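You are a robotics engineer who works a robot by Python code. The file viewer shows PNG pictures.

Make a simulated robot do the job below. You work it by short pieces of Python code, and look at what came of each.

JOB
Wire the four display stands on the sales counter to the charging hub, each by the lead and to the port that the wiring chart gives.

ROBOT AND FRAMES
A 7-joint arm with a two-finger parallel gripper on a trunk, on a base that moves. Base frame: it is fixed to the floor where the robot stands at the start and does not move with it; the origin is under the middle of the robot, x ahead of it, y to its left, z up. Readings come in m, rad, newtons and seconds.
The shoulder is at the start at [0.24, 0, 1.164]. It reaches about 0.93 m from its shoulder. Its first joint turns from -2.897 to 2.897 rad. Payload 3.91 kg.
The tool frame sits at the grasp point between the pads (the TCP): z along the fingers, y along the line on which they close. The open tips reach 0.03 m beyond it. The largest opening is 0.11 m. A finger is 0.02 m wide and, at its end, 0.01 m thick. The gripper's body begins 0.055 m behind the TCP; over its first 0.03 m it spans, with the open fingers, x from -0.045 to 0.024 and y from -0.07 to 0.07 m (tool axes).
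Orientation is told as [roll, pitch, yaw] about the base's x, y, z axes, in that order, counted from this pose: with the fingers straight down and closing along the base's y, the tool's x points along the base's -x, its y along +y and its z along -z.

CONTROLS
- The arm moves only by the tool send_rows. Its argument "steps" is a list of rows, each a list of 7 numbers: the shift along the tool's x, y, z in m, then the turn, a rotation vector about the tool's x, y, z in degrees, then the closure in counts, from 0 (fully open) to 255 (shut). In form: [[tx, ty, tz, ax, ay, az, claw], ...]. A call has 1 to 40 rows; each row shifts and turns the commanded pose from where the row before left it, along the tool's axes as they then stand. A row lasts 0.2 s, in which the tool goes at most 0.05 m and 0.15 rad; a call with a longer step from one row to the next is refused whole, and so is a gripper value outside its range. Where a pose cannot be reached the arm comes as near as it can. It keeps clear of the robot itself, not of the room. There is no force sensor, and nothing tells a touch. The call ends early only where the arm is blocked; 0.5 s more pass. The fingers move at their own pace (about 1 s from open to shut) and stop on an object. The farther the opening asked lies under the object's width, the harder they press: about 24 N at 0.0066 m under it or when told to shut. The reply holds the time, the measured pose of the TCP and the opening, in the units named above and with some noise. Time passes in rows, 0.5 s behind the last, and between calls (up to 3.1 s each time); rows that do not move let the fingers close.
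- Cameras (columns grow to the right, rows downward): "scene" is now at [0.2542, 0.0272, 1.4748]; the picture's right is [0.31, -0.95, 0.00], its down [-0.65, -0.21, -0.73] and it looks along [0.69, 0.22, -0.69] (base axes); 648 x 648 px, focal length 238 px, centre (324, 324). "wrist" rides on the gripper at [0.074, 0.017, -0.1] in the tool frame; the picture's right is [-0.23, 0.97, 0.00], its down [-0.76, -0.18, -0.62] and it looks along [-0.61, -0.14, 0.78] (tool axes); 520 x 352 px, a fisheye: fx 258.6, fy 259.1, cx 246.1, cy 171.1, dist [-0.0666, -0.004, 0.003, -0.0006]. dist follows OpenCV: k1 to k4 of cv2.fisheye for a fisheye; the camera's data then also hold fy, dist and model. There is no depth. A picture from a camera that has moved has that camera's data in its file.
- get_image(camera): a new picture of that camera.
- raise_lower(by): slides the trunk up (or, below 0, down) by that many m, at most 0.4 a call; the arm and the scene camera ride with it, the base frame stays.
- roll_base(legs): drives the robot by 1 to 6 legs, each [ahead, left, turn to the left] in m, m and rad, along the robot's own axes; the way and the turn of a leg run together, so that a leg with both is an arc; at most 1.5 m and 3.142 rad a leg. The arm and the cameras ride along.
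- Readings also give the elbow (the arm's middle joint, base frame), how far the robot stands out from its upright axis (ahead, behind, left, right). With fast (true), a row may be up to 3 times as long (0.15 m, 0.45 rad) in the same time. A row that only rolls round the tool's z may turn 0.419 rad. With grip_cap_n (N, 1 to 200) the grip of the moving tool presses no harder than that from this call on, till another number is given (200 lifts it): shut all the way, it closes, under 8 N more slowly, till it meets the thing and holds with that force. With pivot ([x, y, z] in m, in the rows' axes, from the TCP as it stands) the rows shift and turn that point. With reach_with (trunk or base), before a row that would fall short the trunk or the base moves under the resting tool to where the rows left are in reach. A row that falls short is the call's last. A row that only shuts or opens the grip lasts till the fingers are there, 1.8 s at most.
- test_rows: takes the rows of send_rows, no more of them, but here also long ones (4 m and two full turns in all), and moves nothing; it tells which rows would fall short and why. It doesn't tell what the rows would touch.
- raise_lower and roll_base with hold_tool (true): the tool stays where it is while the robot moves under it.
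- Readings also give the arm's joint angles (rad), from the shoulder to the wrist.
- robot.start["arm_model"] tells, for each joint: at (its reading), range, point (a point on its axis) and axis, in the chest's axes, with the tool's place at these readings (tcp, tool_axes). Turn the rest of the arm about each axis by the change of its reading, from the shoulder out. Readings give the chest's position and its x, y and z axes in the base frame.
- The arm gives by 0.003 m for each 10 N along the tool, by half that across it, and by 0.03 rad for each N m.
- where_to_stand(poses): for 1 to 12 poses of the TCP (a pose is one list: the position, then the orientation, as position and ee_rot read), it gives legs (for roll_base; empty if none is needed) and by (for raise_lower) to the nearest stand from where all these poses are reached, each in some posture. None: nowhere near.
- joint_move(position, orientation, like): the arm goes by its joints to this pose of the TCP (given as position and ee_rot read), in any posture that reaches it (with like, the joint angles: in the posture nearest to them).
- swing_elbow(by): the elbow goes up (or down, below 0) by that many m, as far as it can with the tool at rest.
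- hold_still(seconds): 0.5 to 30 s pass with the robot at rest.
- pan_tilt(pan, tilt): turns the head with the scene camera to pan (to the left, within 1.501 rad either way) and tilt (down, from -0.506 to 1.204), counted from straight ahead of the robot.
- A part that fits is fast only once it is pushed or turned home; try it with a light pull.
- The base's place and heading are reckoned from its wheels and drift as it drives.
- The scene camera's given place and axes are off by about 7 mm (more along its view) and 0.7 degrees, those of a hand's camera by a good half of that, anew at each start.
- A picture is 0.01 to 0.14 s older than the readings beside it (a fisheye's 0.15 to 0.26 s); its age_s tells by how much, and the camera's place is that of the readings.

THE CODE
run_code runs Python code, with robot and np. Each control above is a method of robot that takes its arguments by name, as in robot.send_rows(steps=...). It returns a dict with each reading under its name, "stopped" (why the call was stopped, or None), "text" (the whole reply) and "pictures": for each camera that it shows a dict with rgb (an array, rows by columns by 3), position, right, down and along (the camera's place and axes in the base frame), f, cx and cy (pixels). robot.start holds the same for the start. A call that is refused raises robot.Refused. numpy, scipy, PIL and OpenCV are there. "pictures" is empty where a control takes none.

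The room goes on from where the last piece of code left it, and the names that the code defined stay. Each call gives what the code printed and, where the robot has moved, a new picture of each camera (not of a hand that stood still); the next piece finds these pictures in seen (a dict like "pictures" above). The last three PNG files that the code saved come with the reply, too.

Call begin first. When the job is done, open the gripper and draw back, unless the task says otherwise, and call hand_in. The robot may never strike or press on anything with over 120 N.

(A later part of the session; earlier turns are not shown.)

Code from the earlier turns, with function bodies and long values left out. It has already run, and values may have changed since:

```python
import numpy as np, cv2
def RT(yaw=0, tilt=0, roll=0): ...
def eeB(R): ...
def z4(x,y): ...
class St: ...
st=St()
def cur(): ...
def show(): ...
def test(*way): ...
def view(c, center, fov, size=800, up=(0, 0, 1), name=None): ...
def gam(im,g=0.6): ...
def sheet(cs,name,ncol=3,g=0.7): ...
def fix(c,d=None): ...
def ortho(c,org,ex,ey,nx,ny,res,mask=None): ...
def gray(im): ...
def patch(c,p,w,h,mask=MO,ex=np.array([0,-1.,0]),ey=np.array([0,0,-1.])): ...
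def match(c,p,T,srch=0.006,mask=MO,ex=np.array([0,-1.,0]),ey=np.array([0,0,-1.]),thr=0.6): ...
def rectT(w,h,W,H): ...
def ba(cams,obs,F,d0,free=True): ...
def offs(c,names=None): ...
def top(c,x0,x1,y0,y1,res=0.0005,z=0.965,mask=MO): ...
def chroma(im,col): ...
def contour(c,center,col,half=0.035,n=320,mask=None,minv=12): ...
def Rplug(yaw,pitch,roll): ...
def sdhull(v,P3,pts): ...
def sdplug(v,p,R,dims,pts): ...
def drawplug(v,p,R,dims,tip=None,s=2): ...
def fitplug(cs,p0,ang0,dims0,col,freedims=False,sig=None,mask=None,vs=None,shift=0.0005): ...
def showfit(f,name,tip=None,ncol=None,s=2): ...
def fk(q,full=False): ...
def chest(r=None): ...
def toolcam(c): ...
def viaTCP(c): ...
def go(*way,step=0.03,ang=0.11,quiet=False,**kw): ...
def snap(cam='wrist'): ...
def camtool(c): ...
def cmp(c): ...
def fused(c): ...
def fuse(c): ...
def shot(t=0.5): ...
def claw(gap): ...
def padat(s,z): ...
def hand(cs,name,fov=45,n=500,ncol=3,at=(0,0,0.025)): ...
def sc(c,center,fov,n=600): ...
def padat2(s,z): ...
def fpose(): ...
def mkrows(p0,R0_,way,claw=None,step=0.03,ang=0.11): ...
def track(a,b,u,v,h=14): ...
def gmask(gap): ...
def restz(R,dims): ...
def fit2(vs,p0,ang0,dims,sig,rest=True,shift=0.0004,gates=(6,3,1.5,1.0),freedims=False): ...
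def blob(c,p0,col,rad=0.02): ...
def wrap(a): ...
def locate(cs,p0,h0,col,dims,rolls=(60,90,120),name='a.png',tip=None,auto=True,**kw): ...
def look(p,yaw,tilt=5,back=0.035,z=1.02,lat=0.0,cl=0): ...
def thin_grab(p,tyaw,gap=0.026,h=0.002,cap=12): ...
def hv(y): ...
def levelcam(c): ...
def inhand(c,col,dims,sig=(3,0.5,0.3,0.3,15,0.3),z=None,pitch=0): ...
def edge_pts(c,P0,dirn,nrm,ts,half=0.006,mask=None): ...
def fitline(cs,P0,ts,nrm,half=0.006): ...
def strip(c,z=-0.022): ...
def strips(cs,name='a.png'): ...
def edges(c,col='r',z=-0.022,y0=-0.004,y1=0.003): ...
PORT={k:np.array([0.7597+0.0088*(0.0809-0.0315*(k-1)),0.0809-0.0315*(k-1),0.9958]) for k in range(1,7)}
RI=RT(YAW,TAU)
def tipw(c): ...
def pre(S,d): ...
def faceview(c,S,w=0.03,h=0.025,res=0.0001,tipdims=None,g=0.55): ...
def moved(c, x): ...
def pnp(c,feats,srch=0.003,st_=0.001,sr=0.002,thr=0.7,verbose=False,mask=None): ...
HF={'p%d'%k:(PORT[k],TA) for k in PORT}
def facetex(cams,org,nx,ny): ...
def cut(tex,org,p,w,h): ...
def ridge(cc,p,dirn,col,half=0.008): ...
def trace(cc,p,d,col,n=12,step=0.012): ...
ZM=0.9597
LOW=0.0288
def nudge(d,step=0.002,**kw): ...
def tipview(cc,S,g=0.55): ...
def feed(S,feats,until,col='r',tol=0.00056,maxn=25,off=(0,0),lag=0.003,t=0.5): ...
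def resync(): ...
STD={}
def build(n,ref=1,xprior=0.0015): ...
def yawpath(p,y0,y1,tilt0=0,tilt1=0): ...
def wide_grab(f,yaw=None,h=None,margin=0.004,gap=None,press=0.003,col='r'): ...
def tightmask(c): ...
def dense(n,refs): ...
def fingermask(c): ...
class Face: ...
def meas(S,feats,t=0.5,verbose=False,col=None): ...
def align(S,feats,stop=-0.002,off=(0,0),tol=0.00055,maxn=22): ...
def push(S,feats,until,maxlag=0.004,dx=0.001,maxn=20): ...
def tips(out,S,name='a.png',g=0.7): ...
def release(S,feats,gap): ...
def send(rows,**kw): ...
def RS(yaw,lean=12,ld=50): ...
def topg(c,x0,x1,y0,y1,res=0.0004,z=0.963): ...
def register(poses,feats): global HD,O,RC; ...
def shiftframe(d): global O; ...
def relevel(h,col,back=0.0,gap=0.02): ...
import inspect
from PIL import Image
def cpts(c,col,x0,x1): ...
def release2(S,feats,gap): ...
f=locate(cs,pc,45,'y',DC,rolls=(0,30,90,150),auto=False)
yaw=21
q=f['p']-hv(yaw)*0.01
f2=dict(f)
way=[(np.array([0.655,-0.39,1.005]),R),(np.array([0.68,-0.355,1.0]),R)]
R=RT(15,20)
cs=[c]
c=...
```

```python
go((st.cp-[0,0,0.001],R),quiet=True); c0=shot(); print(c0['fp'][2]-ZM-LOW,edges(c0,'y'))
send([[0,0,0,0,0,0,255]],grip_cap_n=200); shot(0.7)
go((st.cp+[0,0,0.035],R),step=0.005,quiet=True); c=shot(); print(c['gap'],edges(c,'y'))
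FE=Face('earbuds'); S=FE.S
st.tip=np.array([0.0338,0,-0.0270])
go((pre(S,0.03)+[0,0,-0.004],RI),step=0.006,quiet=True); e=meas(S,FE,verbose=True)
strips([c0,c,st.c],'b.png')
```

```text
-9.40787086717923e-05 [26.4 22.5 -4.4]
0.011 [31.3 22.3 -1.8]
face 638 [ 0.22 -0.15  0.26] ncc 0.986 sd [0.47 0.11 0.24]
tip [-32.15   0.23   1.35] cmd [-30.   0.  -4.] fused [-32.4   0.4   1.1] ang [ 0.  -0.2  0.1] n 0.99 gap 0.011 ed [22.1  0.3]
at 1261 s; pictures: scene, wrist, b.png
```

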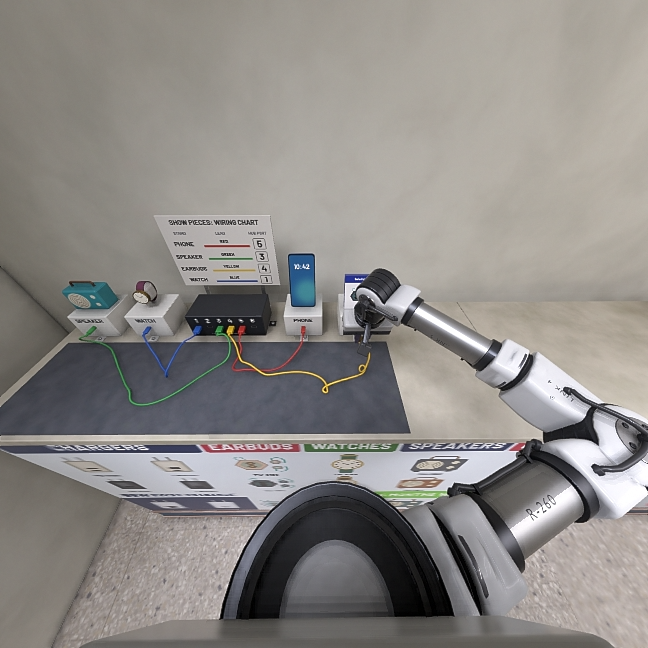

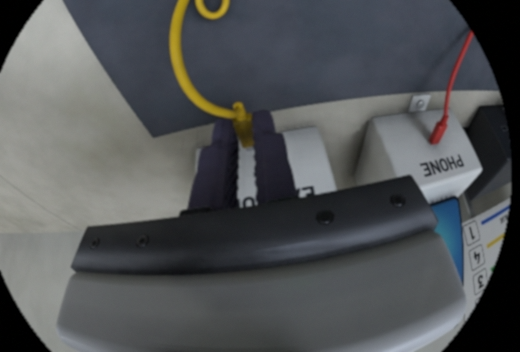

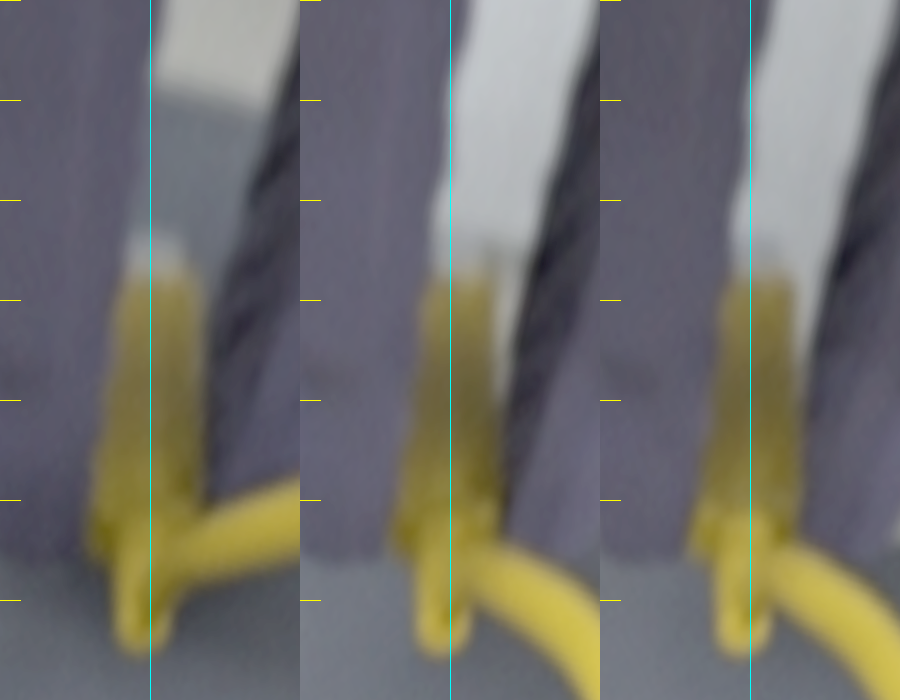

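```python
st.tip=np.array([0.0335,0,-0.0270])
go((pre(S,0.013)+[0,0,-0.005],RI),step=0.004,quiet=True)
e=align(S,FE,stop=-0.004,maxn=12)
tips([st.cc],S); show()
```

```text
tip [-14.85  -0.22   1.14] cmd [-13.  -0.  -5.] fused [-14.7   0.    0.9] ang [ 0.  -0.2  0.2] n 0.98 gap 0.011 ed [22.2  0.2]
tip [-11.17  -0.06   0.01] cmd [-9.  -0.  -5.8] fused [-11.4  -0.1   0.2] ang [ 0.1 -0.2  0.3] n 0.99 gap 0.011 ed [22.2  0. ]
tip [-6.93 -0.18  0.66] cmd [-5.  -0.  -5.8] fused [-6.7 -0.7  0. ] ang [ 0.  -0.1  0.2] n 0.98 gap 0.011 ed [22.1  0.1]
tip [-5.53 -0.29 -0.36] cmd [-3.2 -0.  -6.3] fused [-4.8 -0.  -0.5] ang [ 0.1 -0.2  0.3] n 0.99 gap 0.011 ed [22.2  0.1]
tip [-4.66 -0.29 -0.36] cmd [-2.2 -0.  -6.3] fused [-4.2  0.1 -0.2] ang [ 0.1 -0.2  0.2] n 0.98 gap 0.011 ed [22.2  0.1]
tip [-3.59 -0.32 -0.44] cmd [-1.2 -0.  -6.3] fused [-3.2 -0.5 -0.6] ang [ 0.1 -0.2  0.2] n 0.99 gap 0.011 ed [22.3  0.1]
p [ 0.7202 -0.383   1.0227] roll,tilt,yaw [ 0.17 20.17 -0.29] gap 0.011 q [1.264, 1.569, -1.414, 2.072, -1.751, 1.464, -2.334] elb [ 0.377 -0.616  1.161] t 1268.9
at 1269 s; pictures: scene, wrist, a.png
```

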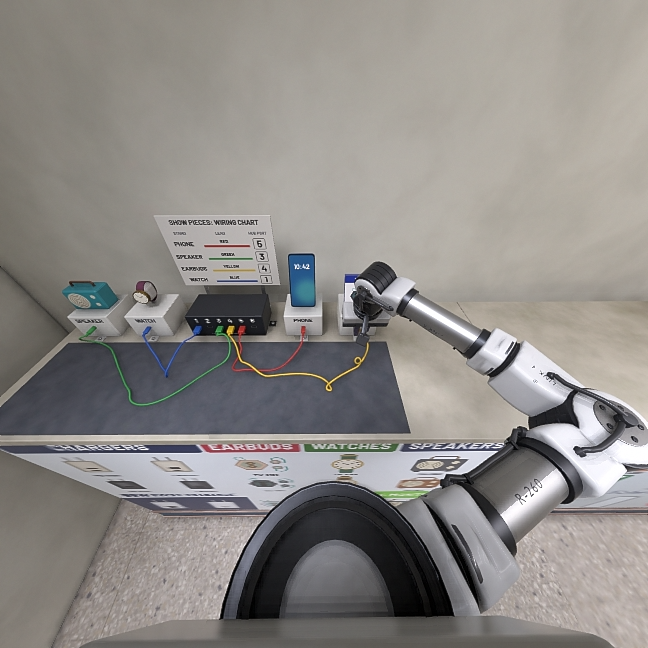

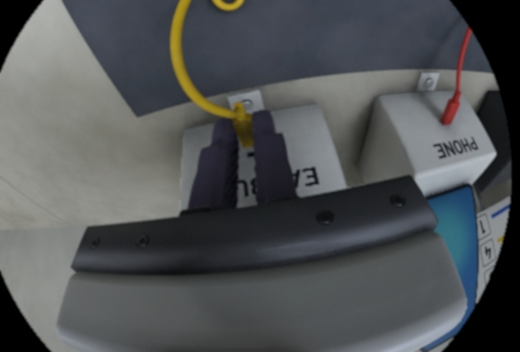

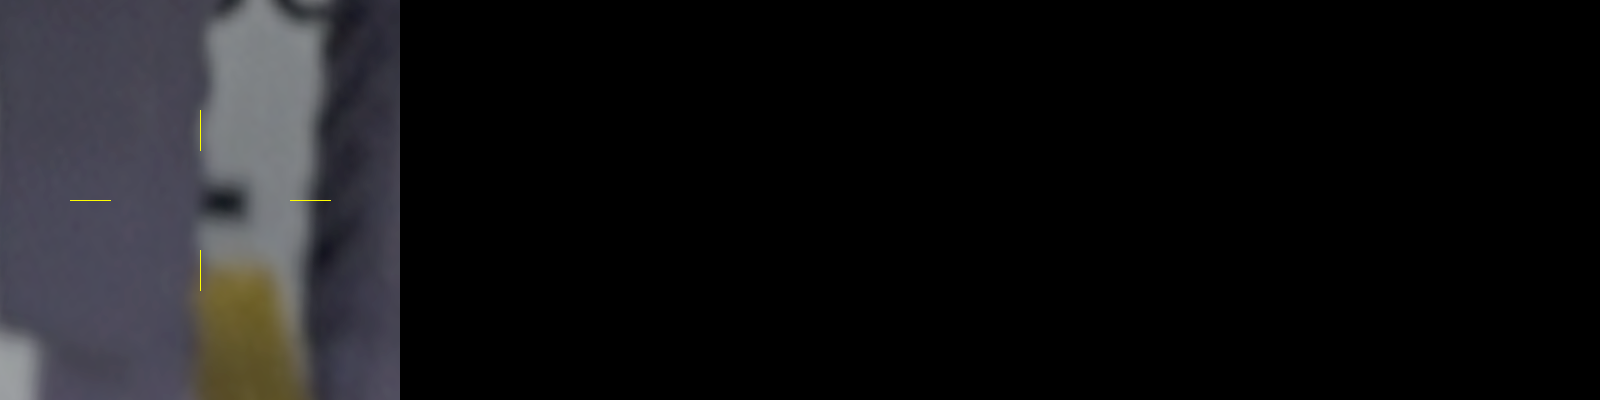

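```python
exec(inspect.getsource(send).replace('>0.013','>0.02'),globals())
st.lag0=st.lag[0]; print(st.lag0)
e,out=push(S,FE,0.0025,maxlag=0.004)
tips(out,S)
```

```text
0.002352192784470443
tip [-2.71 -0.35 -0.4 ] cmd [-0.2 -0.  -6.3] fused [-2.4 -0.3 -0.6] ang [ 0.1 -0.2  0.2] n 0.99 gap 0.011 ed [22.2  0. ]
tip [-2.7  -0.36 -0.4 ] cmd [ 0.8 -0.  -6.3] fused [-2.5 -0.3 -0.6] ang [ 0.1 -0.2  0.2] n 0.99 gap 0.011 ed [22.1  0. ]
tip [-1.52 -0.39 -0.33] cmd [ 1.8 -0.  -6.3] fused [-0.8 -0.7 -0.5] ang [ 0.1 -0.2  0.3] n 0.99 gap 0.011 ed [22.2  0.1]
tip [-0.84 -0.39  0.34] cmd [ 2.8 -0.  -6.3] fused [-0.2 -1.2 -0. ] ang [ 0.  -0.3  0.2] n 0.96 gap 0.011 ed [22.7  0.1]
tip [ 0.04 -0.43  0.28] cmd [ 3.8 -0.  -6.3] fused [0.2 0.  0.5] ang [ 0.  -0.2  0.2] n 0.97 gap 0.011 ed [22.6  0.2]
tip [ 0.84 -0.39  0.28] cmd [ 4.8 -0.  -6.3] fused [ 1.2 -0.4 -0.2] ang [ 0.1 -0.1  0.2] n 0.96 gap 0.011 ed [22.5  0. ]
tip [ 0.98 -0.39  0.37] cmd [ 5.8 -0.  -6.3] fused [ 1.2 -0.9 -0.1] ang [0.1 0.2 0.1] n 0.96 gap 0.011 ed [22.7  0. ]
tip [ 1.26 -0.35  0.28] cmd [ 6.8 -0.  -6.3] fused [ 1.7 -0.4  0.2] ang [ 0.1 -0.   0.1] n 0.96 gap 0.011 ed [22.6  0.1]
tip [ 1.86 -0.3   0.31] cmd [ 7.8 -0.  -6.3] fused [2.4 0.4 0. ] ang [0.  0.1 0.2] n 0.98 gap 0.011 ed [22.3  0.1]
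tip [ 2.57 -0.32  0.26] cmd [ 8.8 -0.  -6.3] fused [ 3.5 -0.2  0.6] ang [0.2 0.4 0.3] n 0.98 gap 0.011 ed [22.5  0.3]
reached
at 1278 s; pictures: scene, wrist, a.png
```

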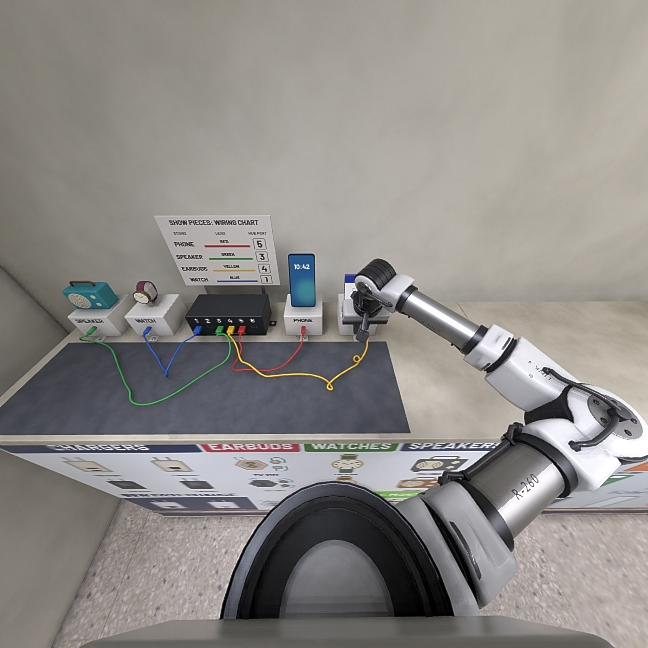

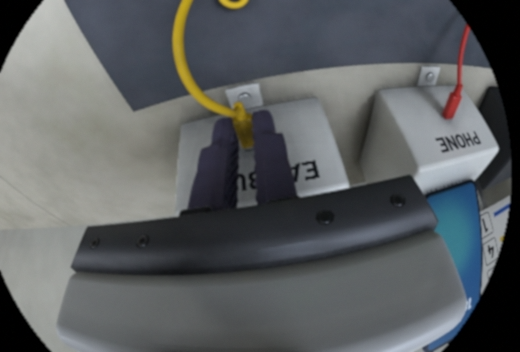

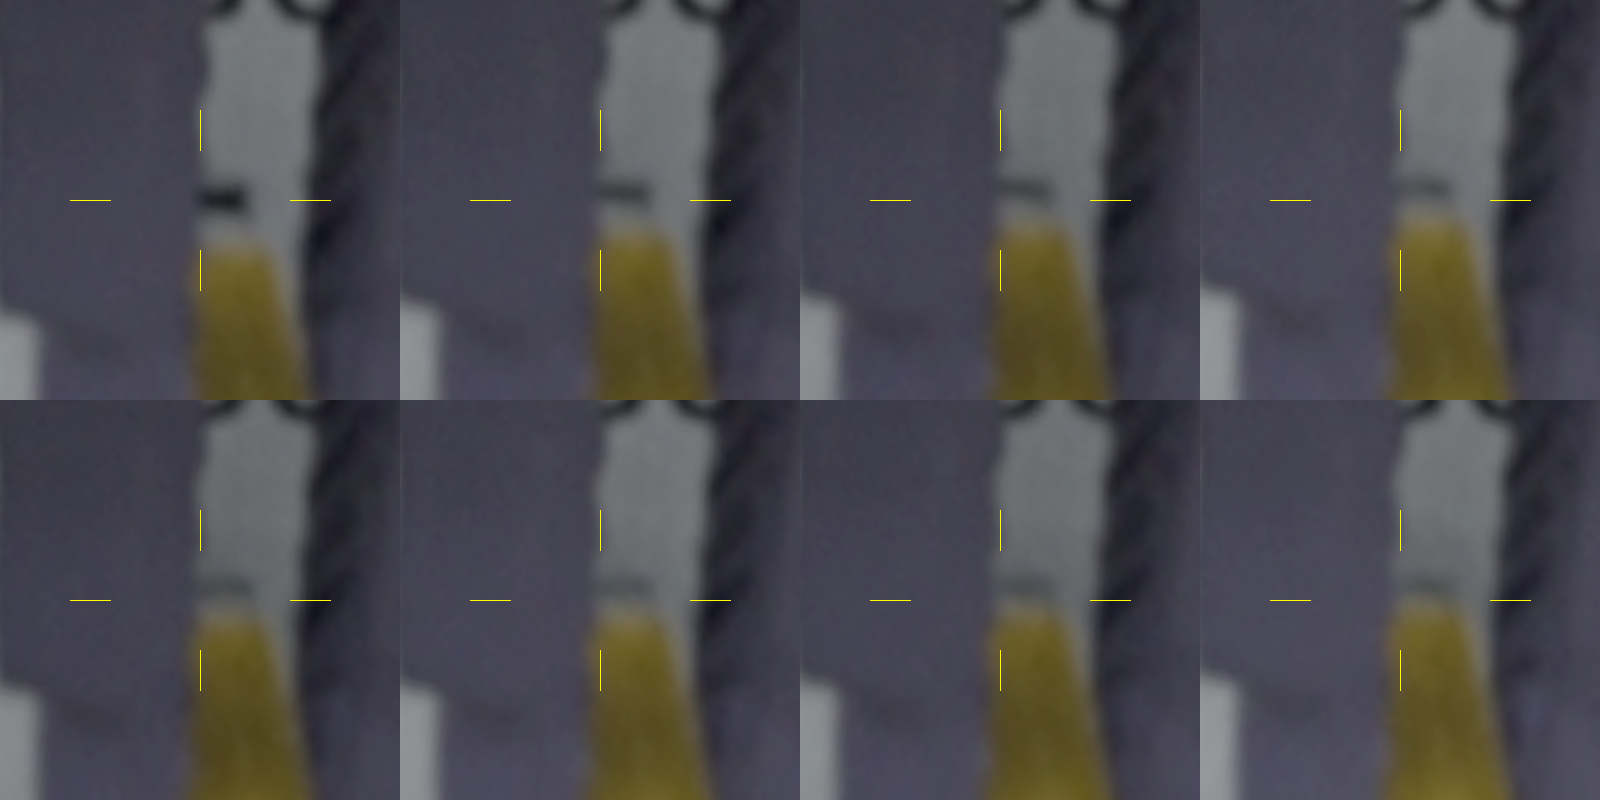

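```python
e,out=push(S,FE,0.009,maxlag=0.0075,maxn=10)
tips(out,S)
```

```text
tip [ 2.55 -0.32  0.28] cmd [ 9.8 -0.  -6.3] fused [ 3.5 -0.2  0.6] ang [0.2 0.4 0.3] n 0.98 gap 0.011 ed [22.6  0.1]
tip [ 2.77 -0.29  0.35] cmd [10.8 -0.  -6.3] fused [ 3.6 -0.5  0.7] ang [0.  0.3 0.1] n 0.98 gap 0.011 ed [22.9  0. ]
tip [4.94 0.03 0.34] cmd [11.8 -0.  -6.3] fused [ 5.8 -0.3  0.3] ang [0.1 0.4 0.2] n 0.99 gap 0.011 ed [22.6  0.1]
tip [5.71 0.06 0.29] cmd [12.8 -0.  -6.3] fused [6.7 0.1 0.3] ang [0.1 0.3 0.2] n 0.98 gap 0.011 ed [22.9  0.1]
tip [6.51 0.11 0.29] cmd [13.8 -0.  -6.3] fused [7.3 0.3 0.7] ang [0.1 0.5 0.1] n 0.98 gap 0.011 ed [22.4  0.2]
tip [6.53 0.1  0.28] cmd [14.8 -0.  -6.3] fused [7.2 0.3 0.4] ang [0.  0.7 0.2] n 0.98 gap 0.011 ed [22.2  0. ]
tip [6.6  0.1  0.21] cmd [15.8 -0.  -6.3] fused [ 7.8 -0.1 -0.1] ang [0.1 0.8 0.1] n 0.98 gap 0.011 ed [22.9  0. ]
tip [6.65 0.12 0.18] cmd [16.8 -0.  -6.3] fused [ 7.4  0.1 -0.3] ang [0.2 1.  0.3] n 0.98 gap 0.011 ed [22.3  0. ]
held back
at 1286 s; pictures: scene, wrist, a.png
```

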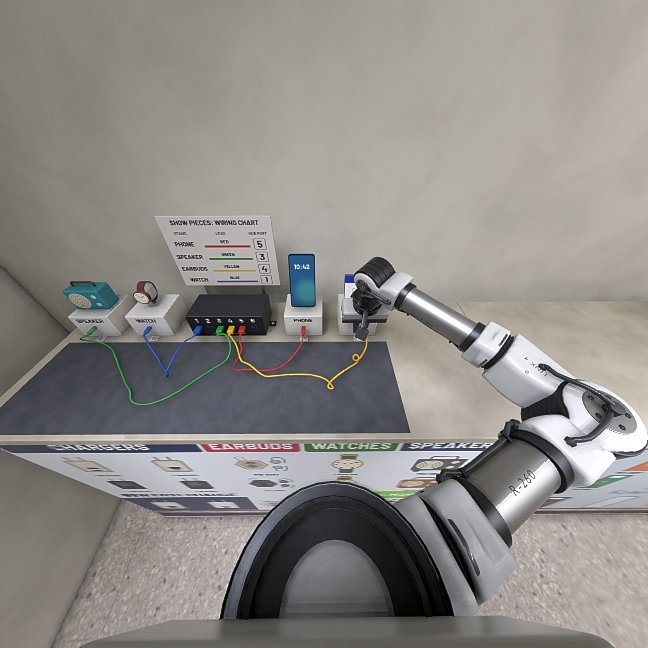

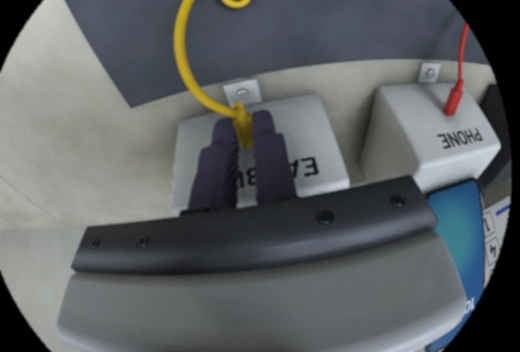

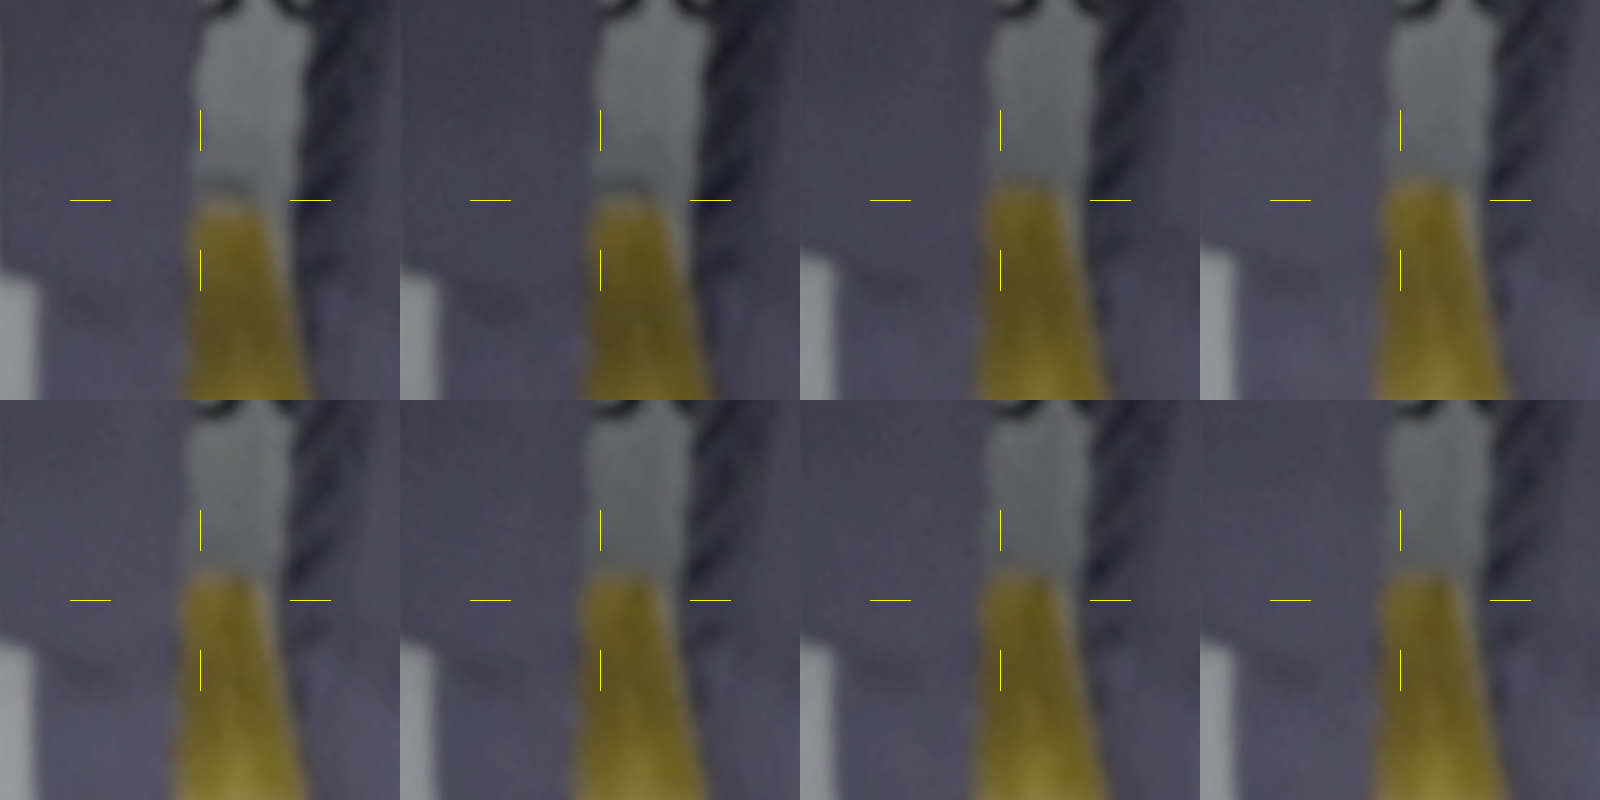

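```python
release2(S,FE,0.018)
ims=[]
for n in ['earbuds','phone','watch','speaker']:
    Sn=STD[n][0]; p=np.array([Sn[0]-0.045,Sn[1]-0.003,1.055])
    way=[(np.array([0.68,st.cp[1],1.085]),RT(-0.5,15)),(np.array([0.68,p[1],1.085]),RT(-0.5,15)),(p,RI)] if n!='earbuds' else [(p,RI)]
    if n in('watch','speaker'):
        print(n); test(*way); break
    go(*way,quiet=True); c=shot(); ims.append(faceview(c,Sn,w=0.03,h=0.035))
Image.fromarray(np.hstack(ims)).save('a.png')
```

```text
tip [6.59 0.11 0.34] cmd [ 9.  -0.  -6.3] fused [7.7 0.  0.8] ang [ 0.  -0.5  0.1] n 0.99 gap 0.011 ed [22.6  0.1]
tip [6.5  0.1  0.35] cmd [ 7.5 -0.  -6.3] fused [ 7.4 -0.2  1.1] ang [ 0.1 -0.8  0.1] n 0.99 gap 0.011 ed [22.8  0. ]
light pull moved -0.09
0.0181
watch
every row is in reach
at 1299 s; pictures: scene, wrist, a.png
```

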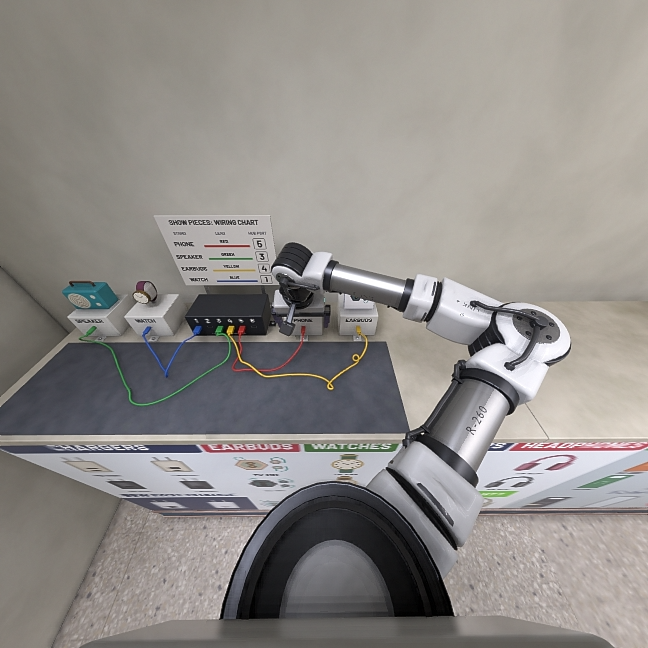

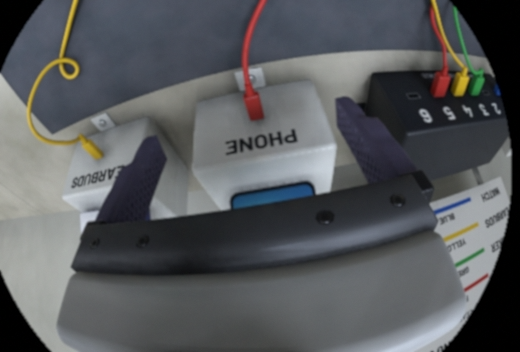

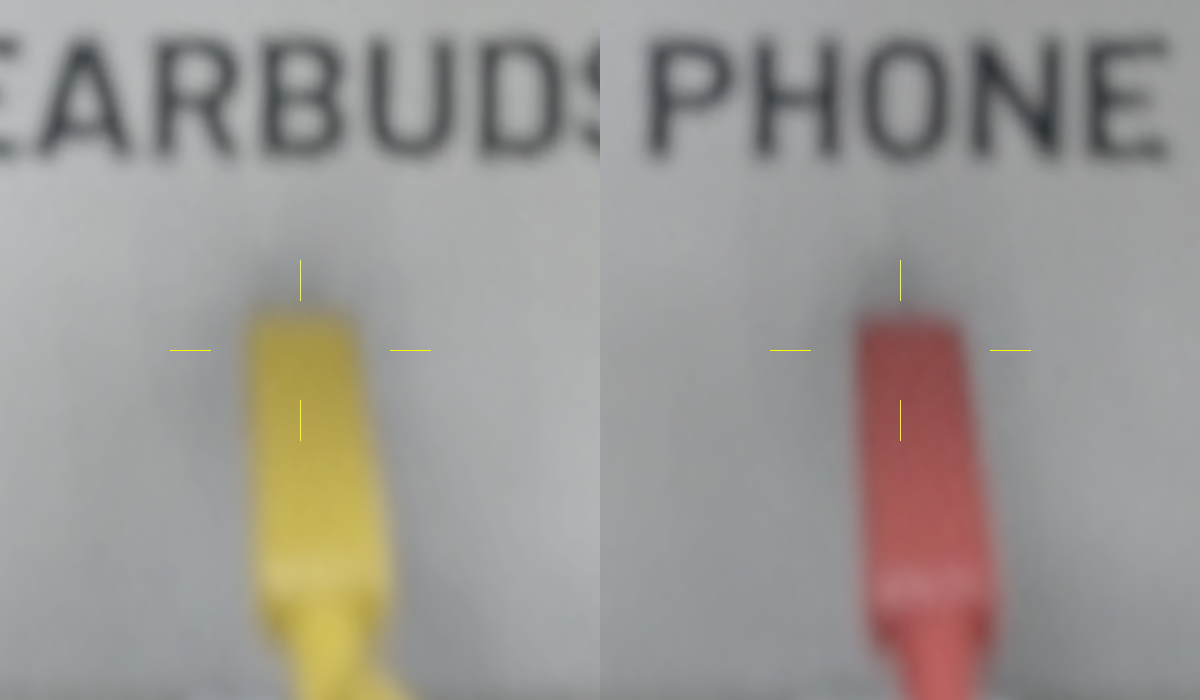

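```python
go((np.array([0.66,-0.226,1.09]),RT(0,15)),(np.array([0.60,-0.24,1.16]),RT(0,5)),quiet=True)
r=robot.roll_base(legs=[[0,0.3,0]]); st.r=r; print(r['stopped']); resync(); show()
go((np.array([0.66,0.02,1.10]),RT(-0.5,15)),(np.array([0.70,0.005,1.065]),RI),quiet=True); c=shot()
cc,x,n=pnp(c,HF,srch=0.012,st_=0.01,sr=0.02,verbose=True); shiftframe(x[:3]); c=shot()
Image.fromarray(faceview(c,(PORT[3]+PORT[4])/2,w=0.11,h=0.04,res=0.00018)).save('b.png')
ims=[]
for n in ['watch','speaker']:
    Sn=STD[n][0]; p=np.array([Sn[0]-0.05,Sn[1]-0.003,1.058])
    go((np.array([0.68,st.cp[1],1.09]),RT(-0.5,15)),(np.array([0.68,p[1],1.09]),RT(-0.5,15)),(p,RI),quiet=True); c=shot(); ims.append(faceview(c,Sn,w=0.03,h=0.035))
Image.fromarray(np.hstack(ims[::-1])).save('a.png')
```

```text
None
p [0.5975 0.0763 1.1681] roll,tilt,yaw [ 0.06  5.16 -0.46] gap 0.1092 q [1.026, 1.861, -1.087, 2.147, -1.14, 1.761, -1.911] elb [ 0.439 -0.243  1.276] t 1303.9
pnp ['p2', 'd2', 'd3', 'd4', 'd5', 'l2', 'l3', 'l4', 'l5', 't0', 't4'] [ 2.19  3.05 -0.59  0.12 -4.35  1.34] sd [0.25 0.25 0.18] rms 0.08
at 1313 s; pictures: scene, wrist, b.png, a.png
```

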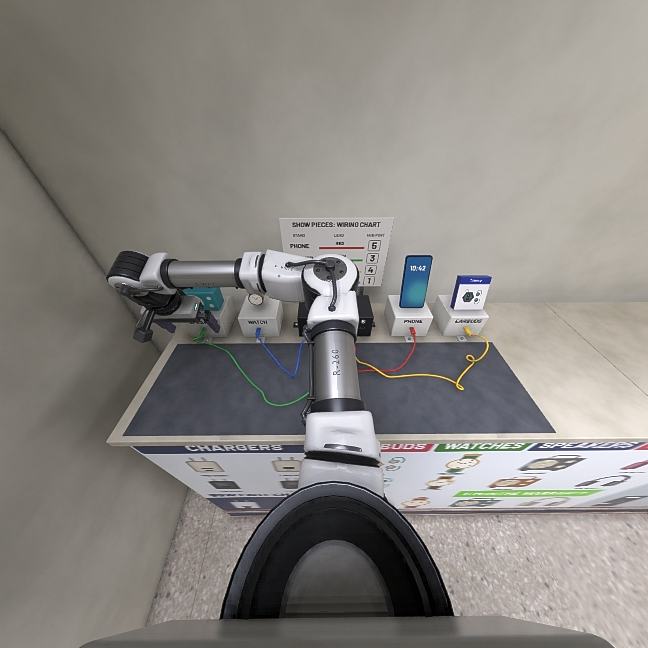

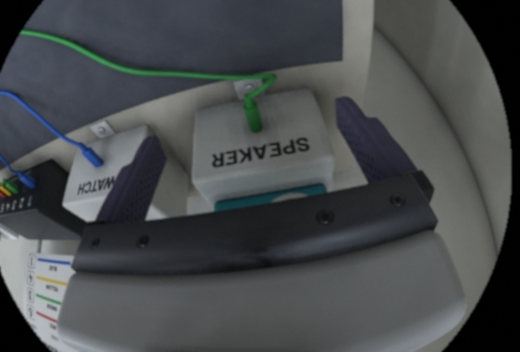

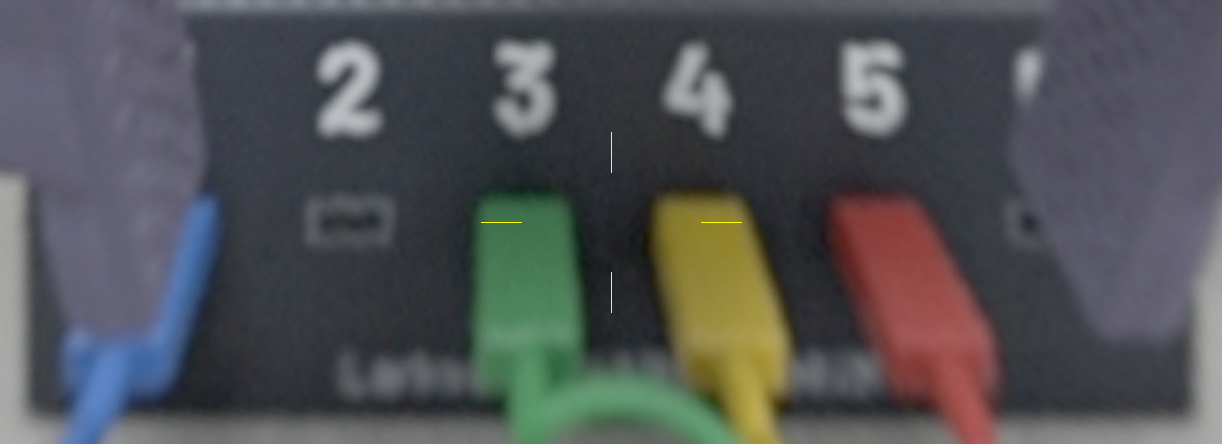

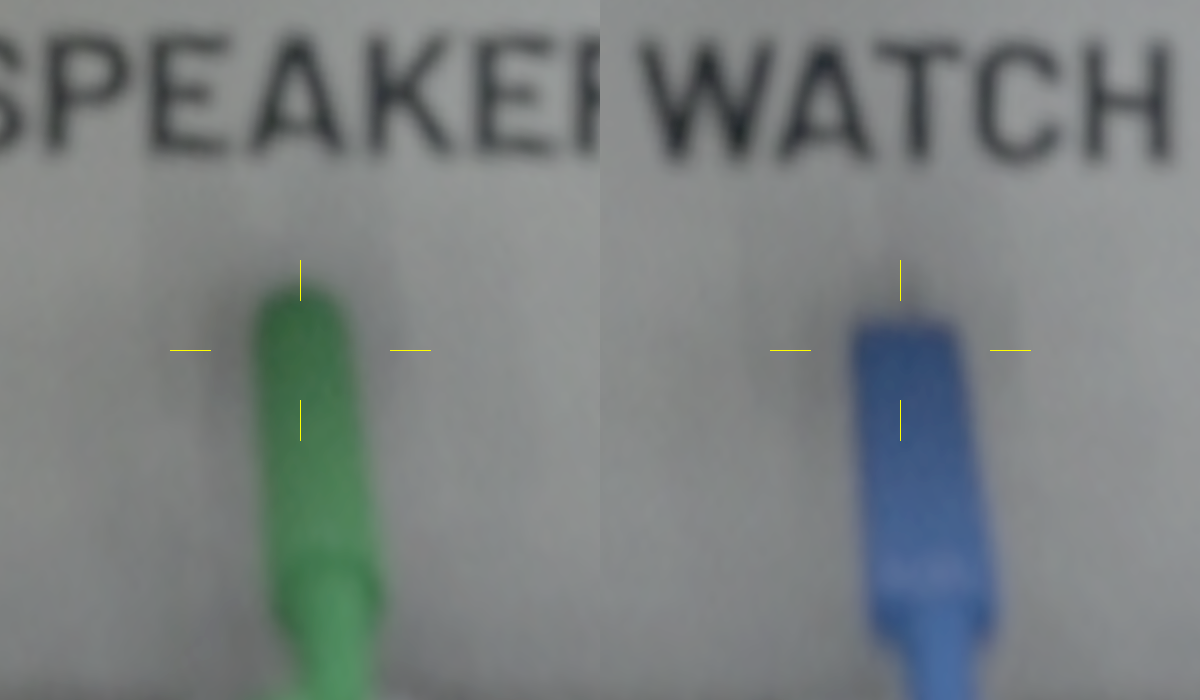

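```python
way=[(np.array([0.66,0.37,1.10]),RT(0,10)),(np.array([0.60,0.1,1.18]),RT(-20,0)),(np.array([0.56,-0.2,1.22]),RT(-60,0)),(np.array([0.42,-0.48,1.24]),RT(-90,0))]
test(*way); go(*way)
r=robot.hold_still(seconds=3); s=snap('scene')
Image.fromarray(s['rgb'][200:450,140:540]).resize((1600,1000),Image.LANCZOS).save('a.png')
Image.fromarray(robot.start['pictures']['scene']['rgb']).save('b.png')
```

```text
every row is in reach
p [ 0.4217 -0.4804  1.2422] roll,tilt,yaw [  0.11  -0.17 -90.07] gap 0.1092 q [1.918, 1.93, -1.253, 1.29, -1.285, 1.96, -2.093] elb [ 0.155 -0.285  1.304] t 1320.8
at 1324 s; pictures: scene, wrist, a.png, b.png
```

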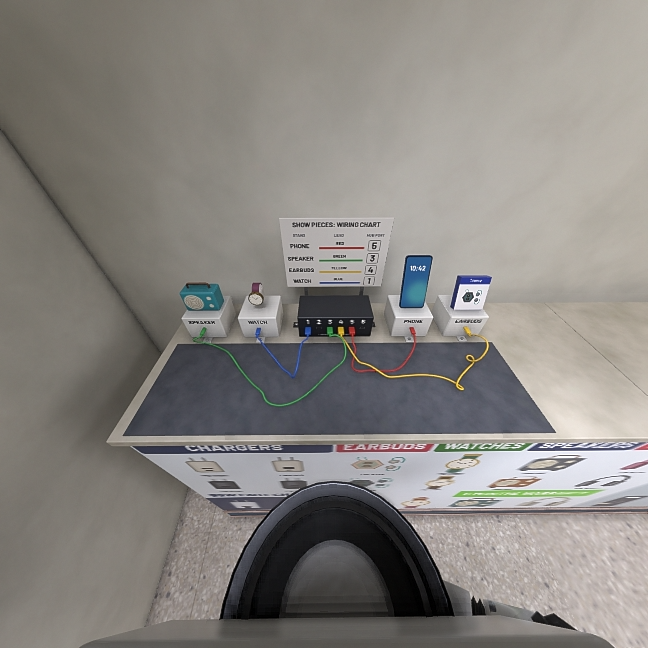

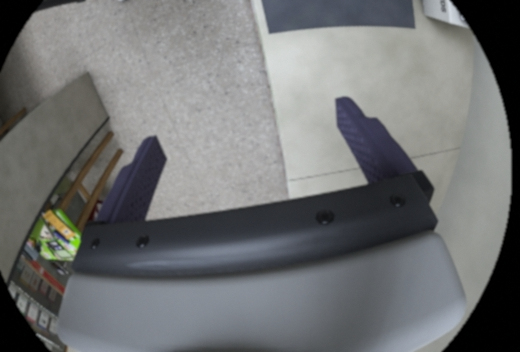

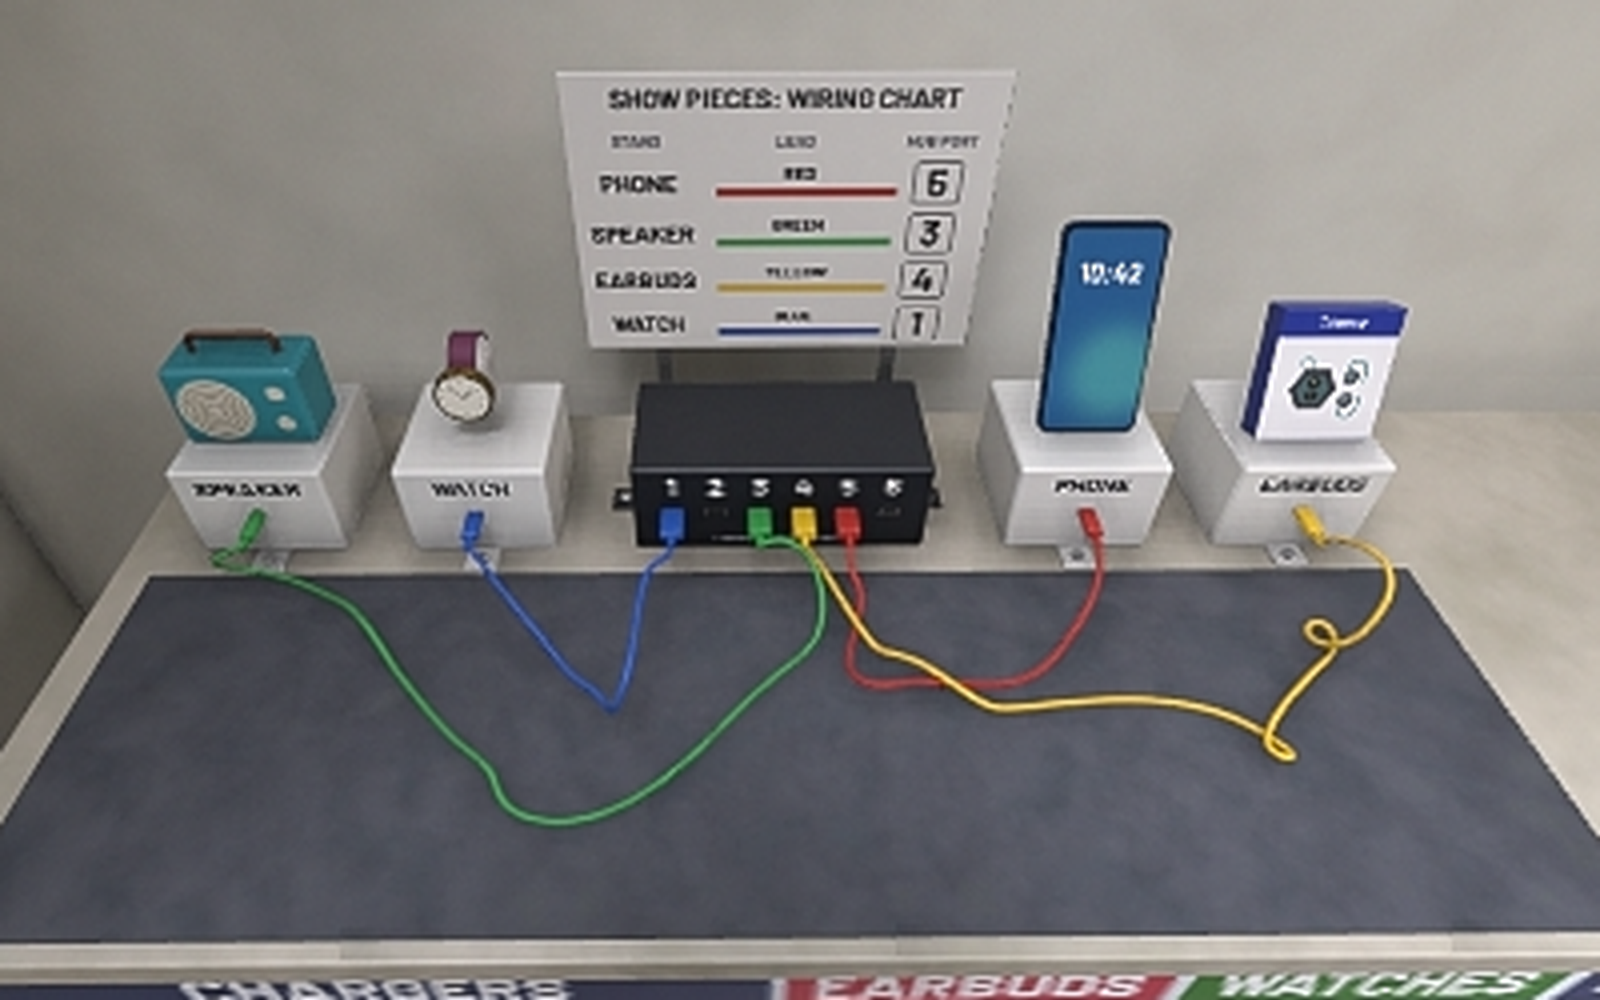

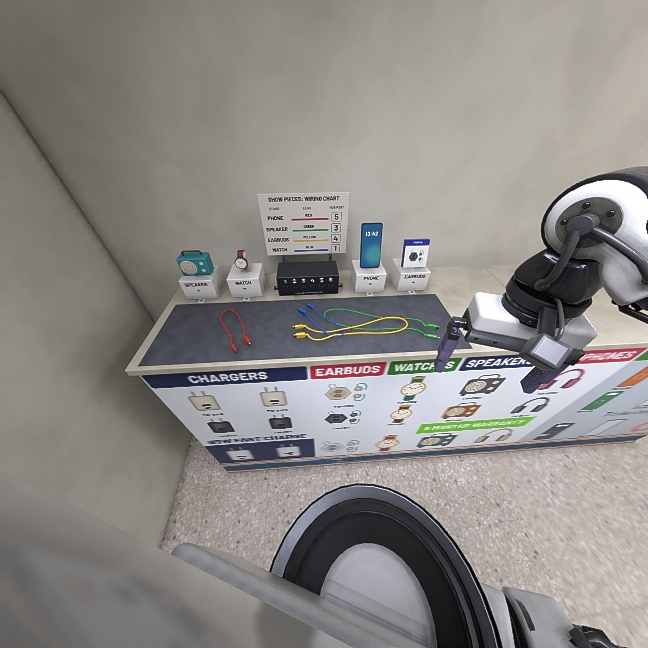

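```python
keepway=[(np.array([0.56,-0.2,1.22]),RT(-60,0)),(np.array([0.62,-0.06,1.22]),RT(-10,15)),(np.array([0.72,-0.04,1.19]),RT(0,45))]
test(*keepway); go(*keepway); c=shot()
v=view(fix(c),np.array([0.87,0.0,1.12]),70,900); Image.fromarray(gam(v['rgb'],0.8)).save('a.png')
go(keepway[1],keepway[0],(np.array([0.42,-0.48,1.24]),RT(-90,0)))
```

```text
every row is in reach
p [ 0.7197 -0.0369  1.1916] roll,tilt,yaw [ 0.17 45.09  0.06] gap 0.1092 q [1.36, 1.763, -1.145, 2.215, -1.78, 1.302, -2.192] elb [ 0.342 -0.299  1.245] t 1329.5
p [ 0.4188 -0.478   1.2393] roll,tilt,yaw [  0.29   0.06 -89.84] gap 0.1092 q [1.929, 1.923, -1.248, 1.307, -1.29, 1.957, -2.089] elb [ 0.148 -0.284  1.299] t 1335.8
at 1336 s; pictures: scene, wrist, a.png
```

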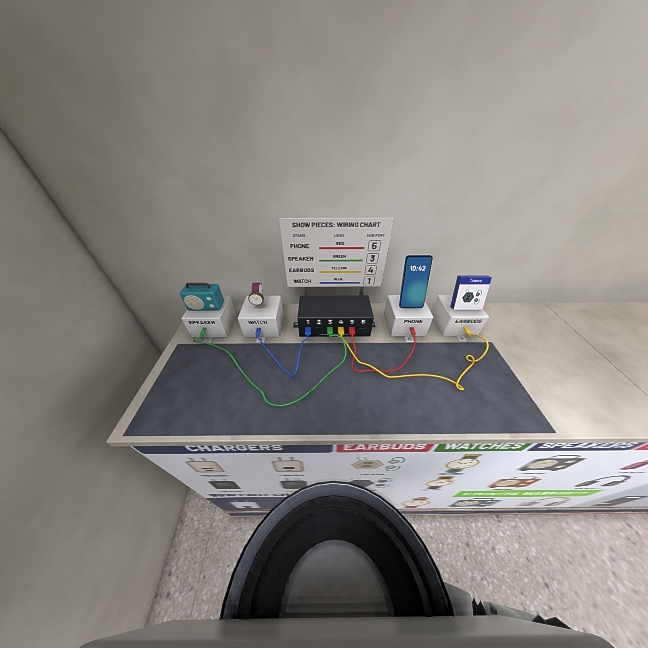

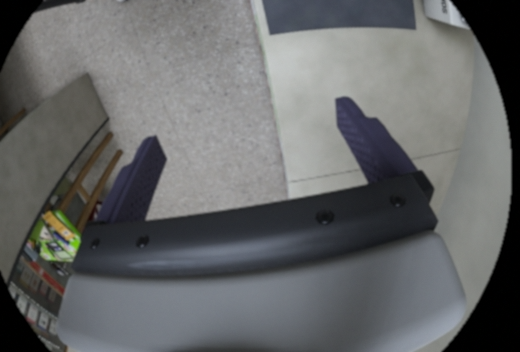

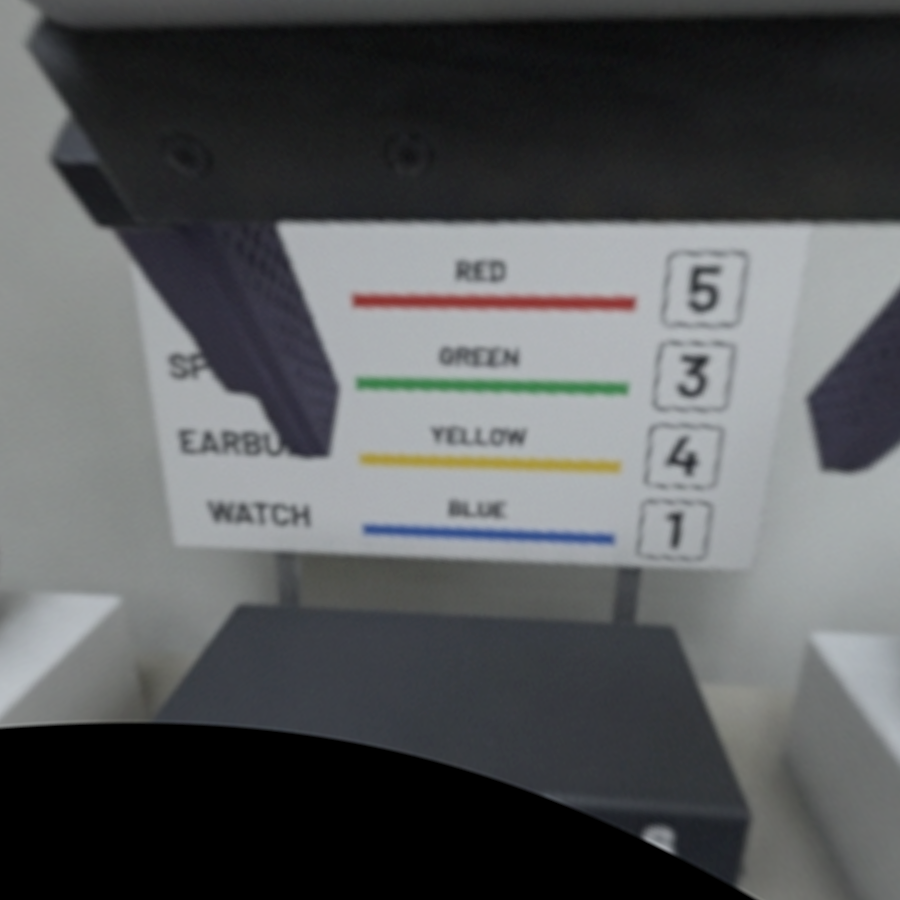

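Request:
hand_in()

```text
Handed in.
```

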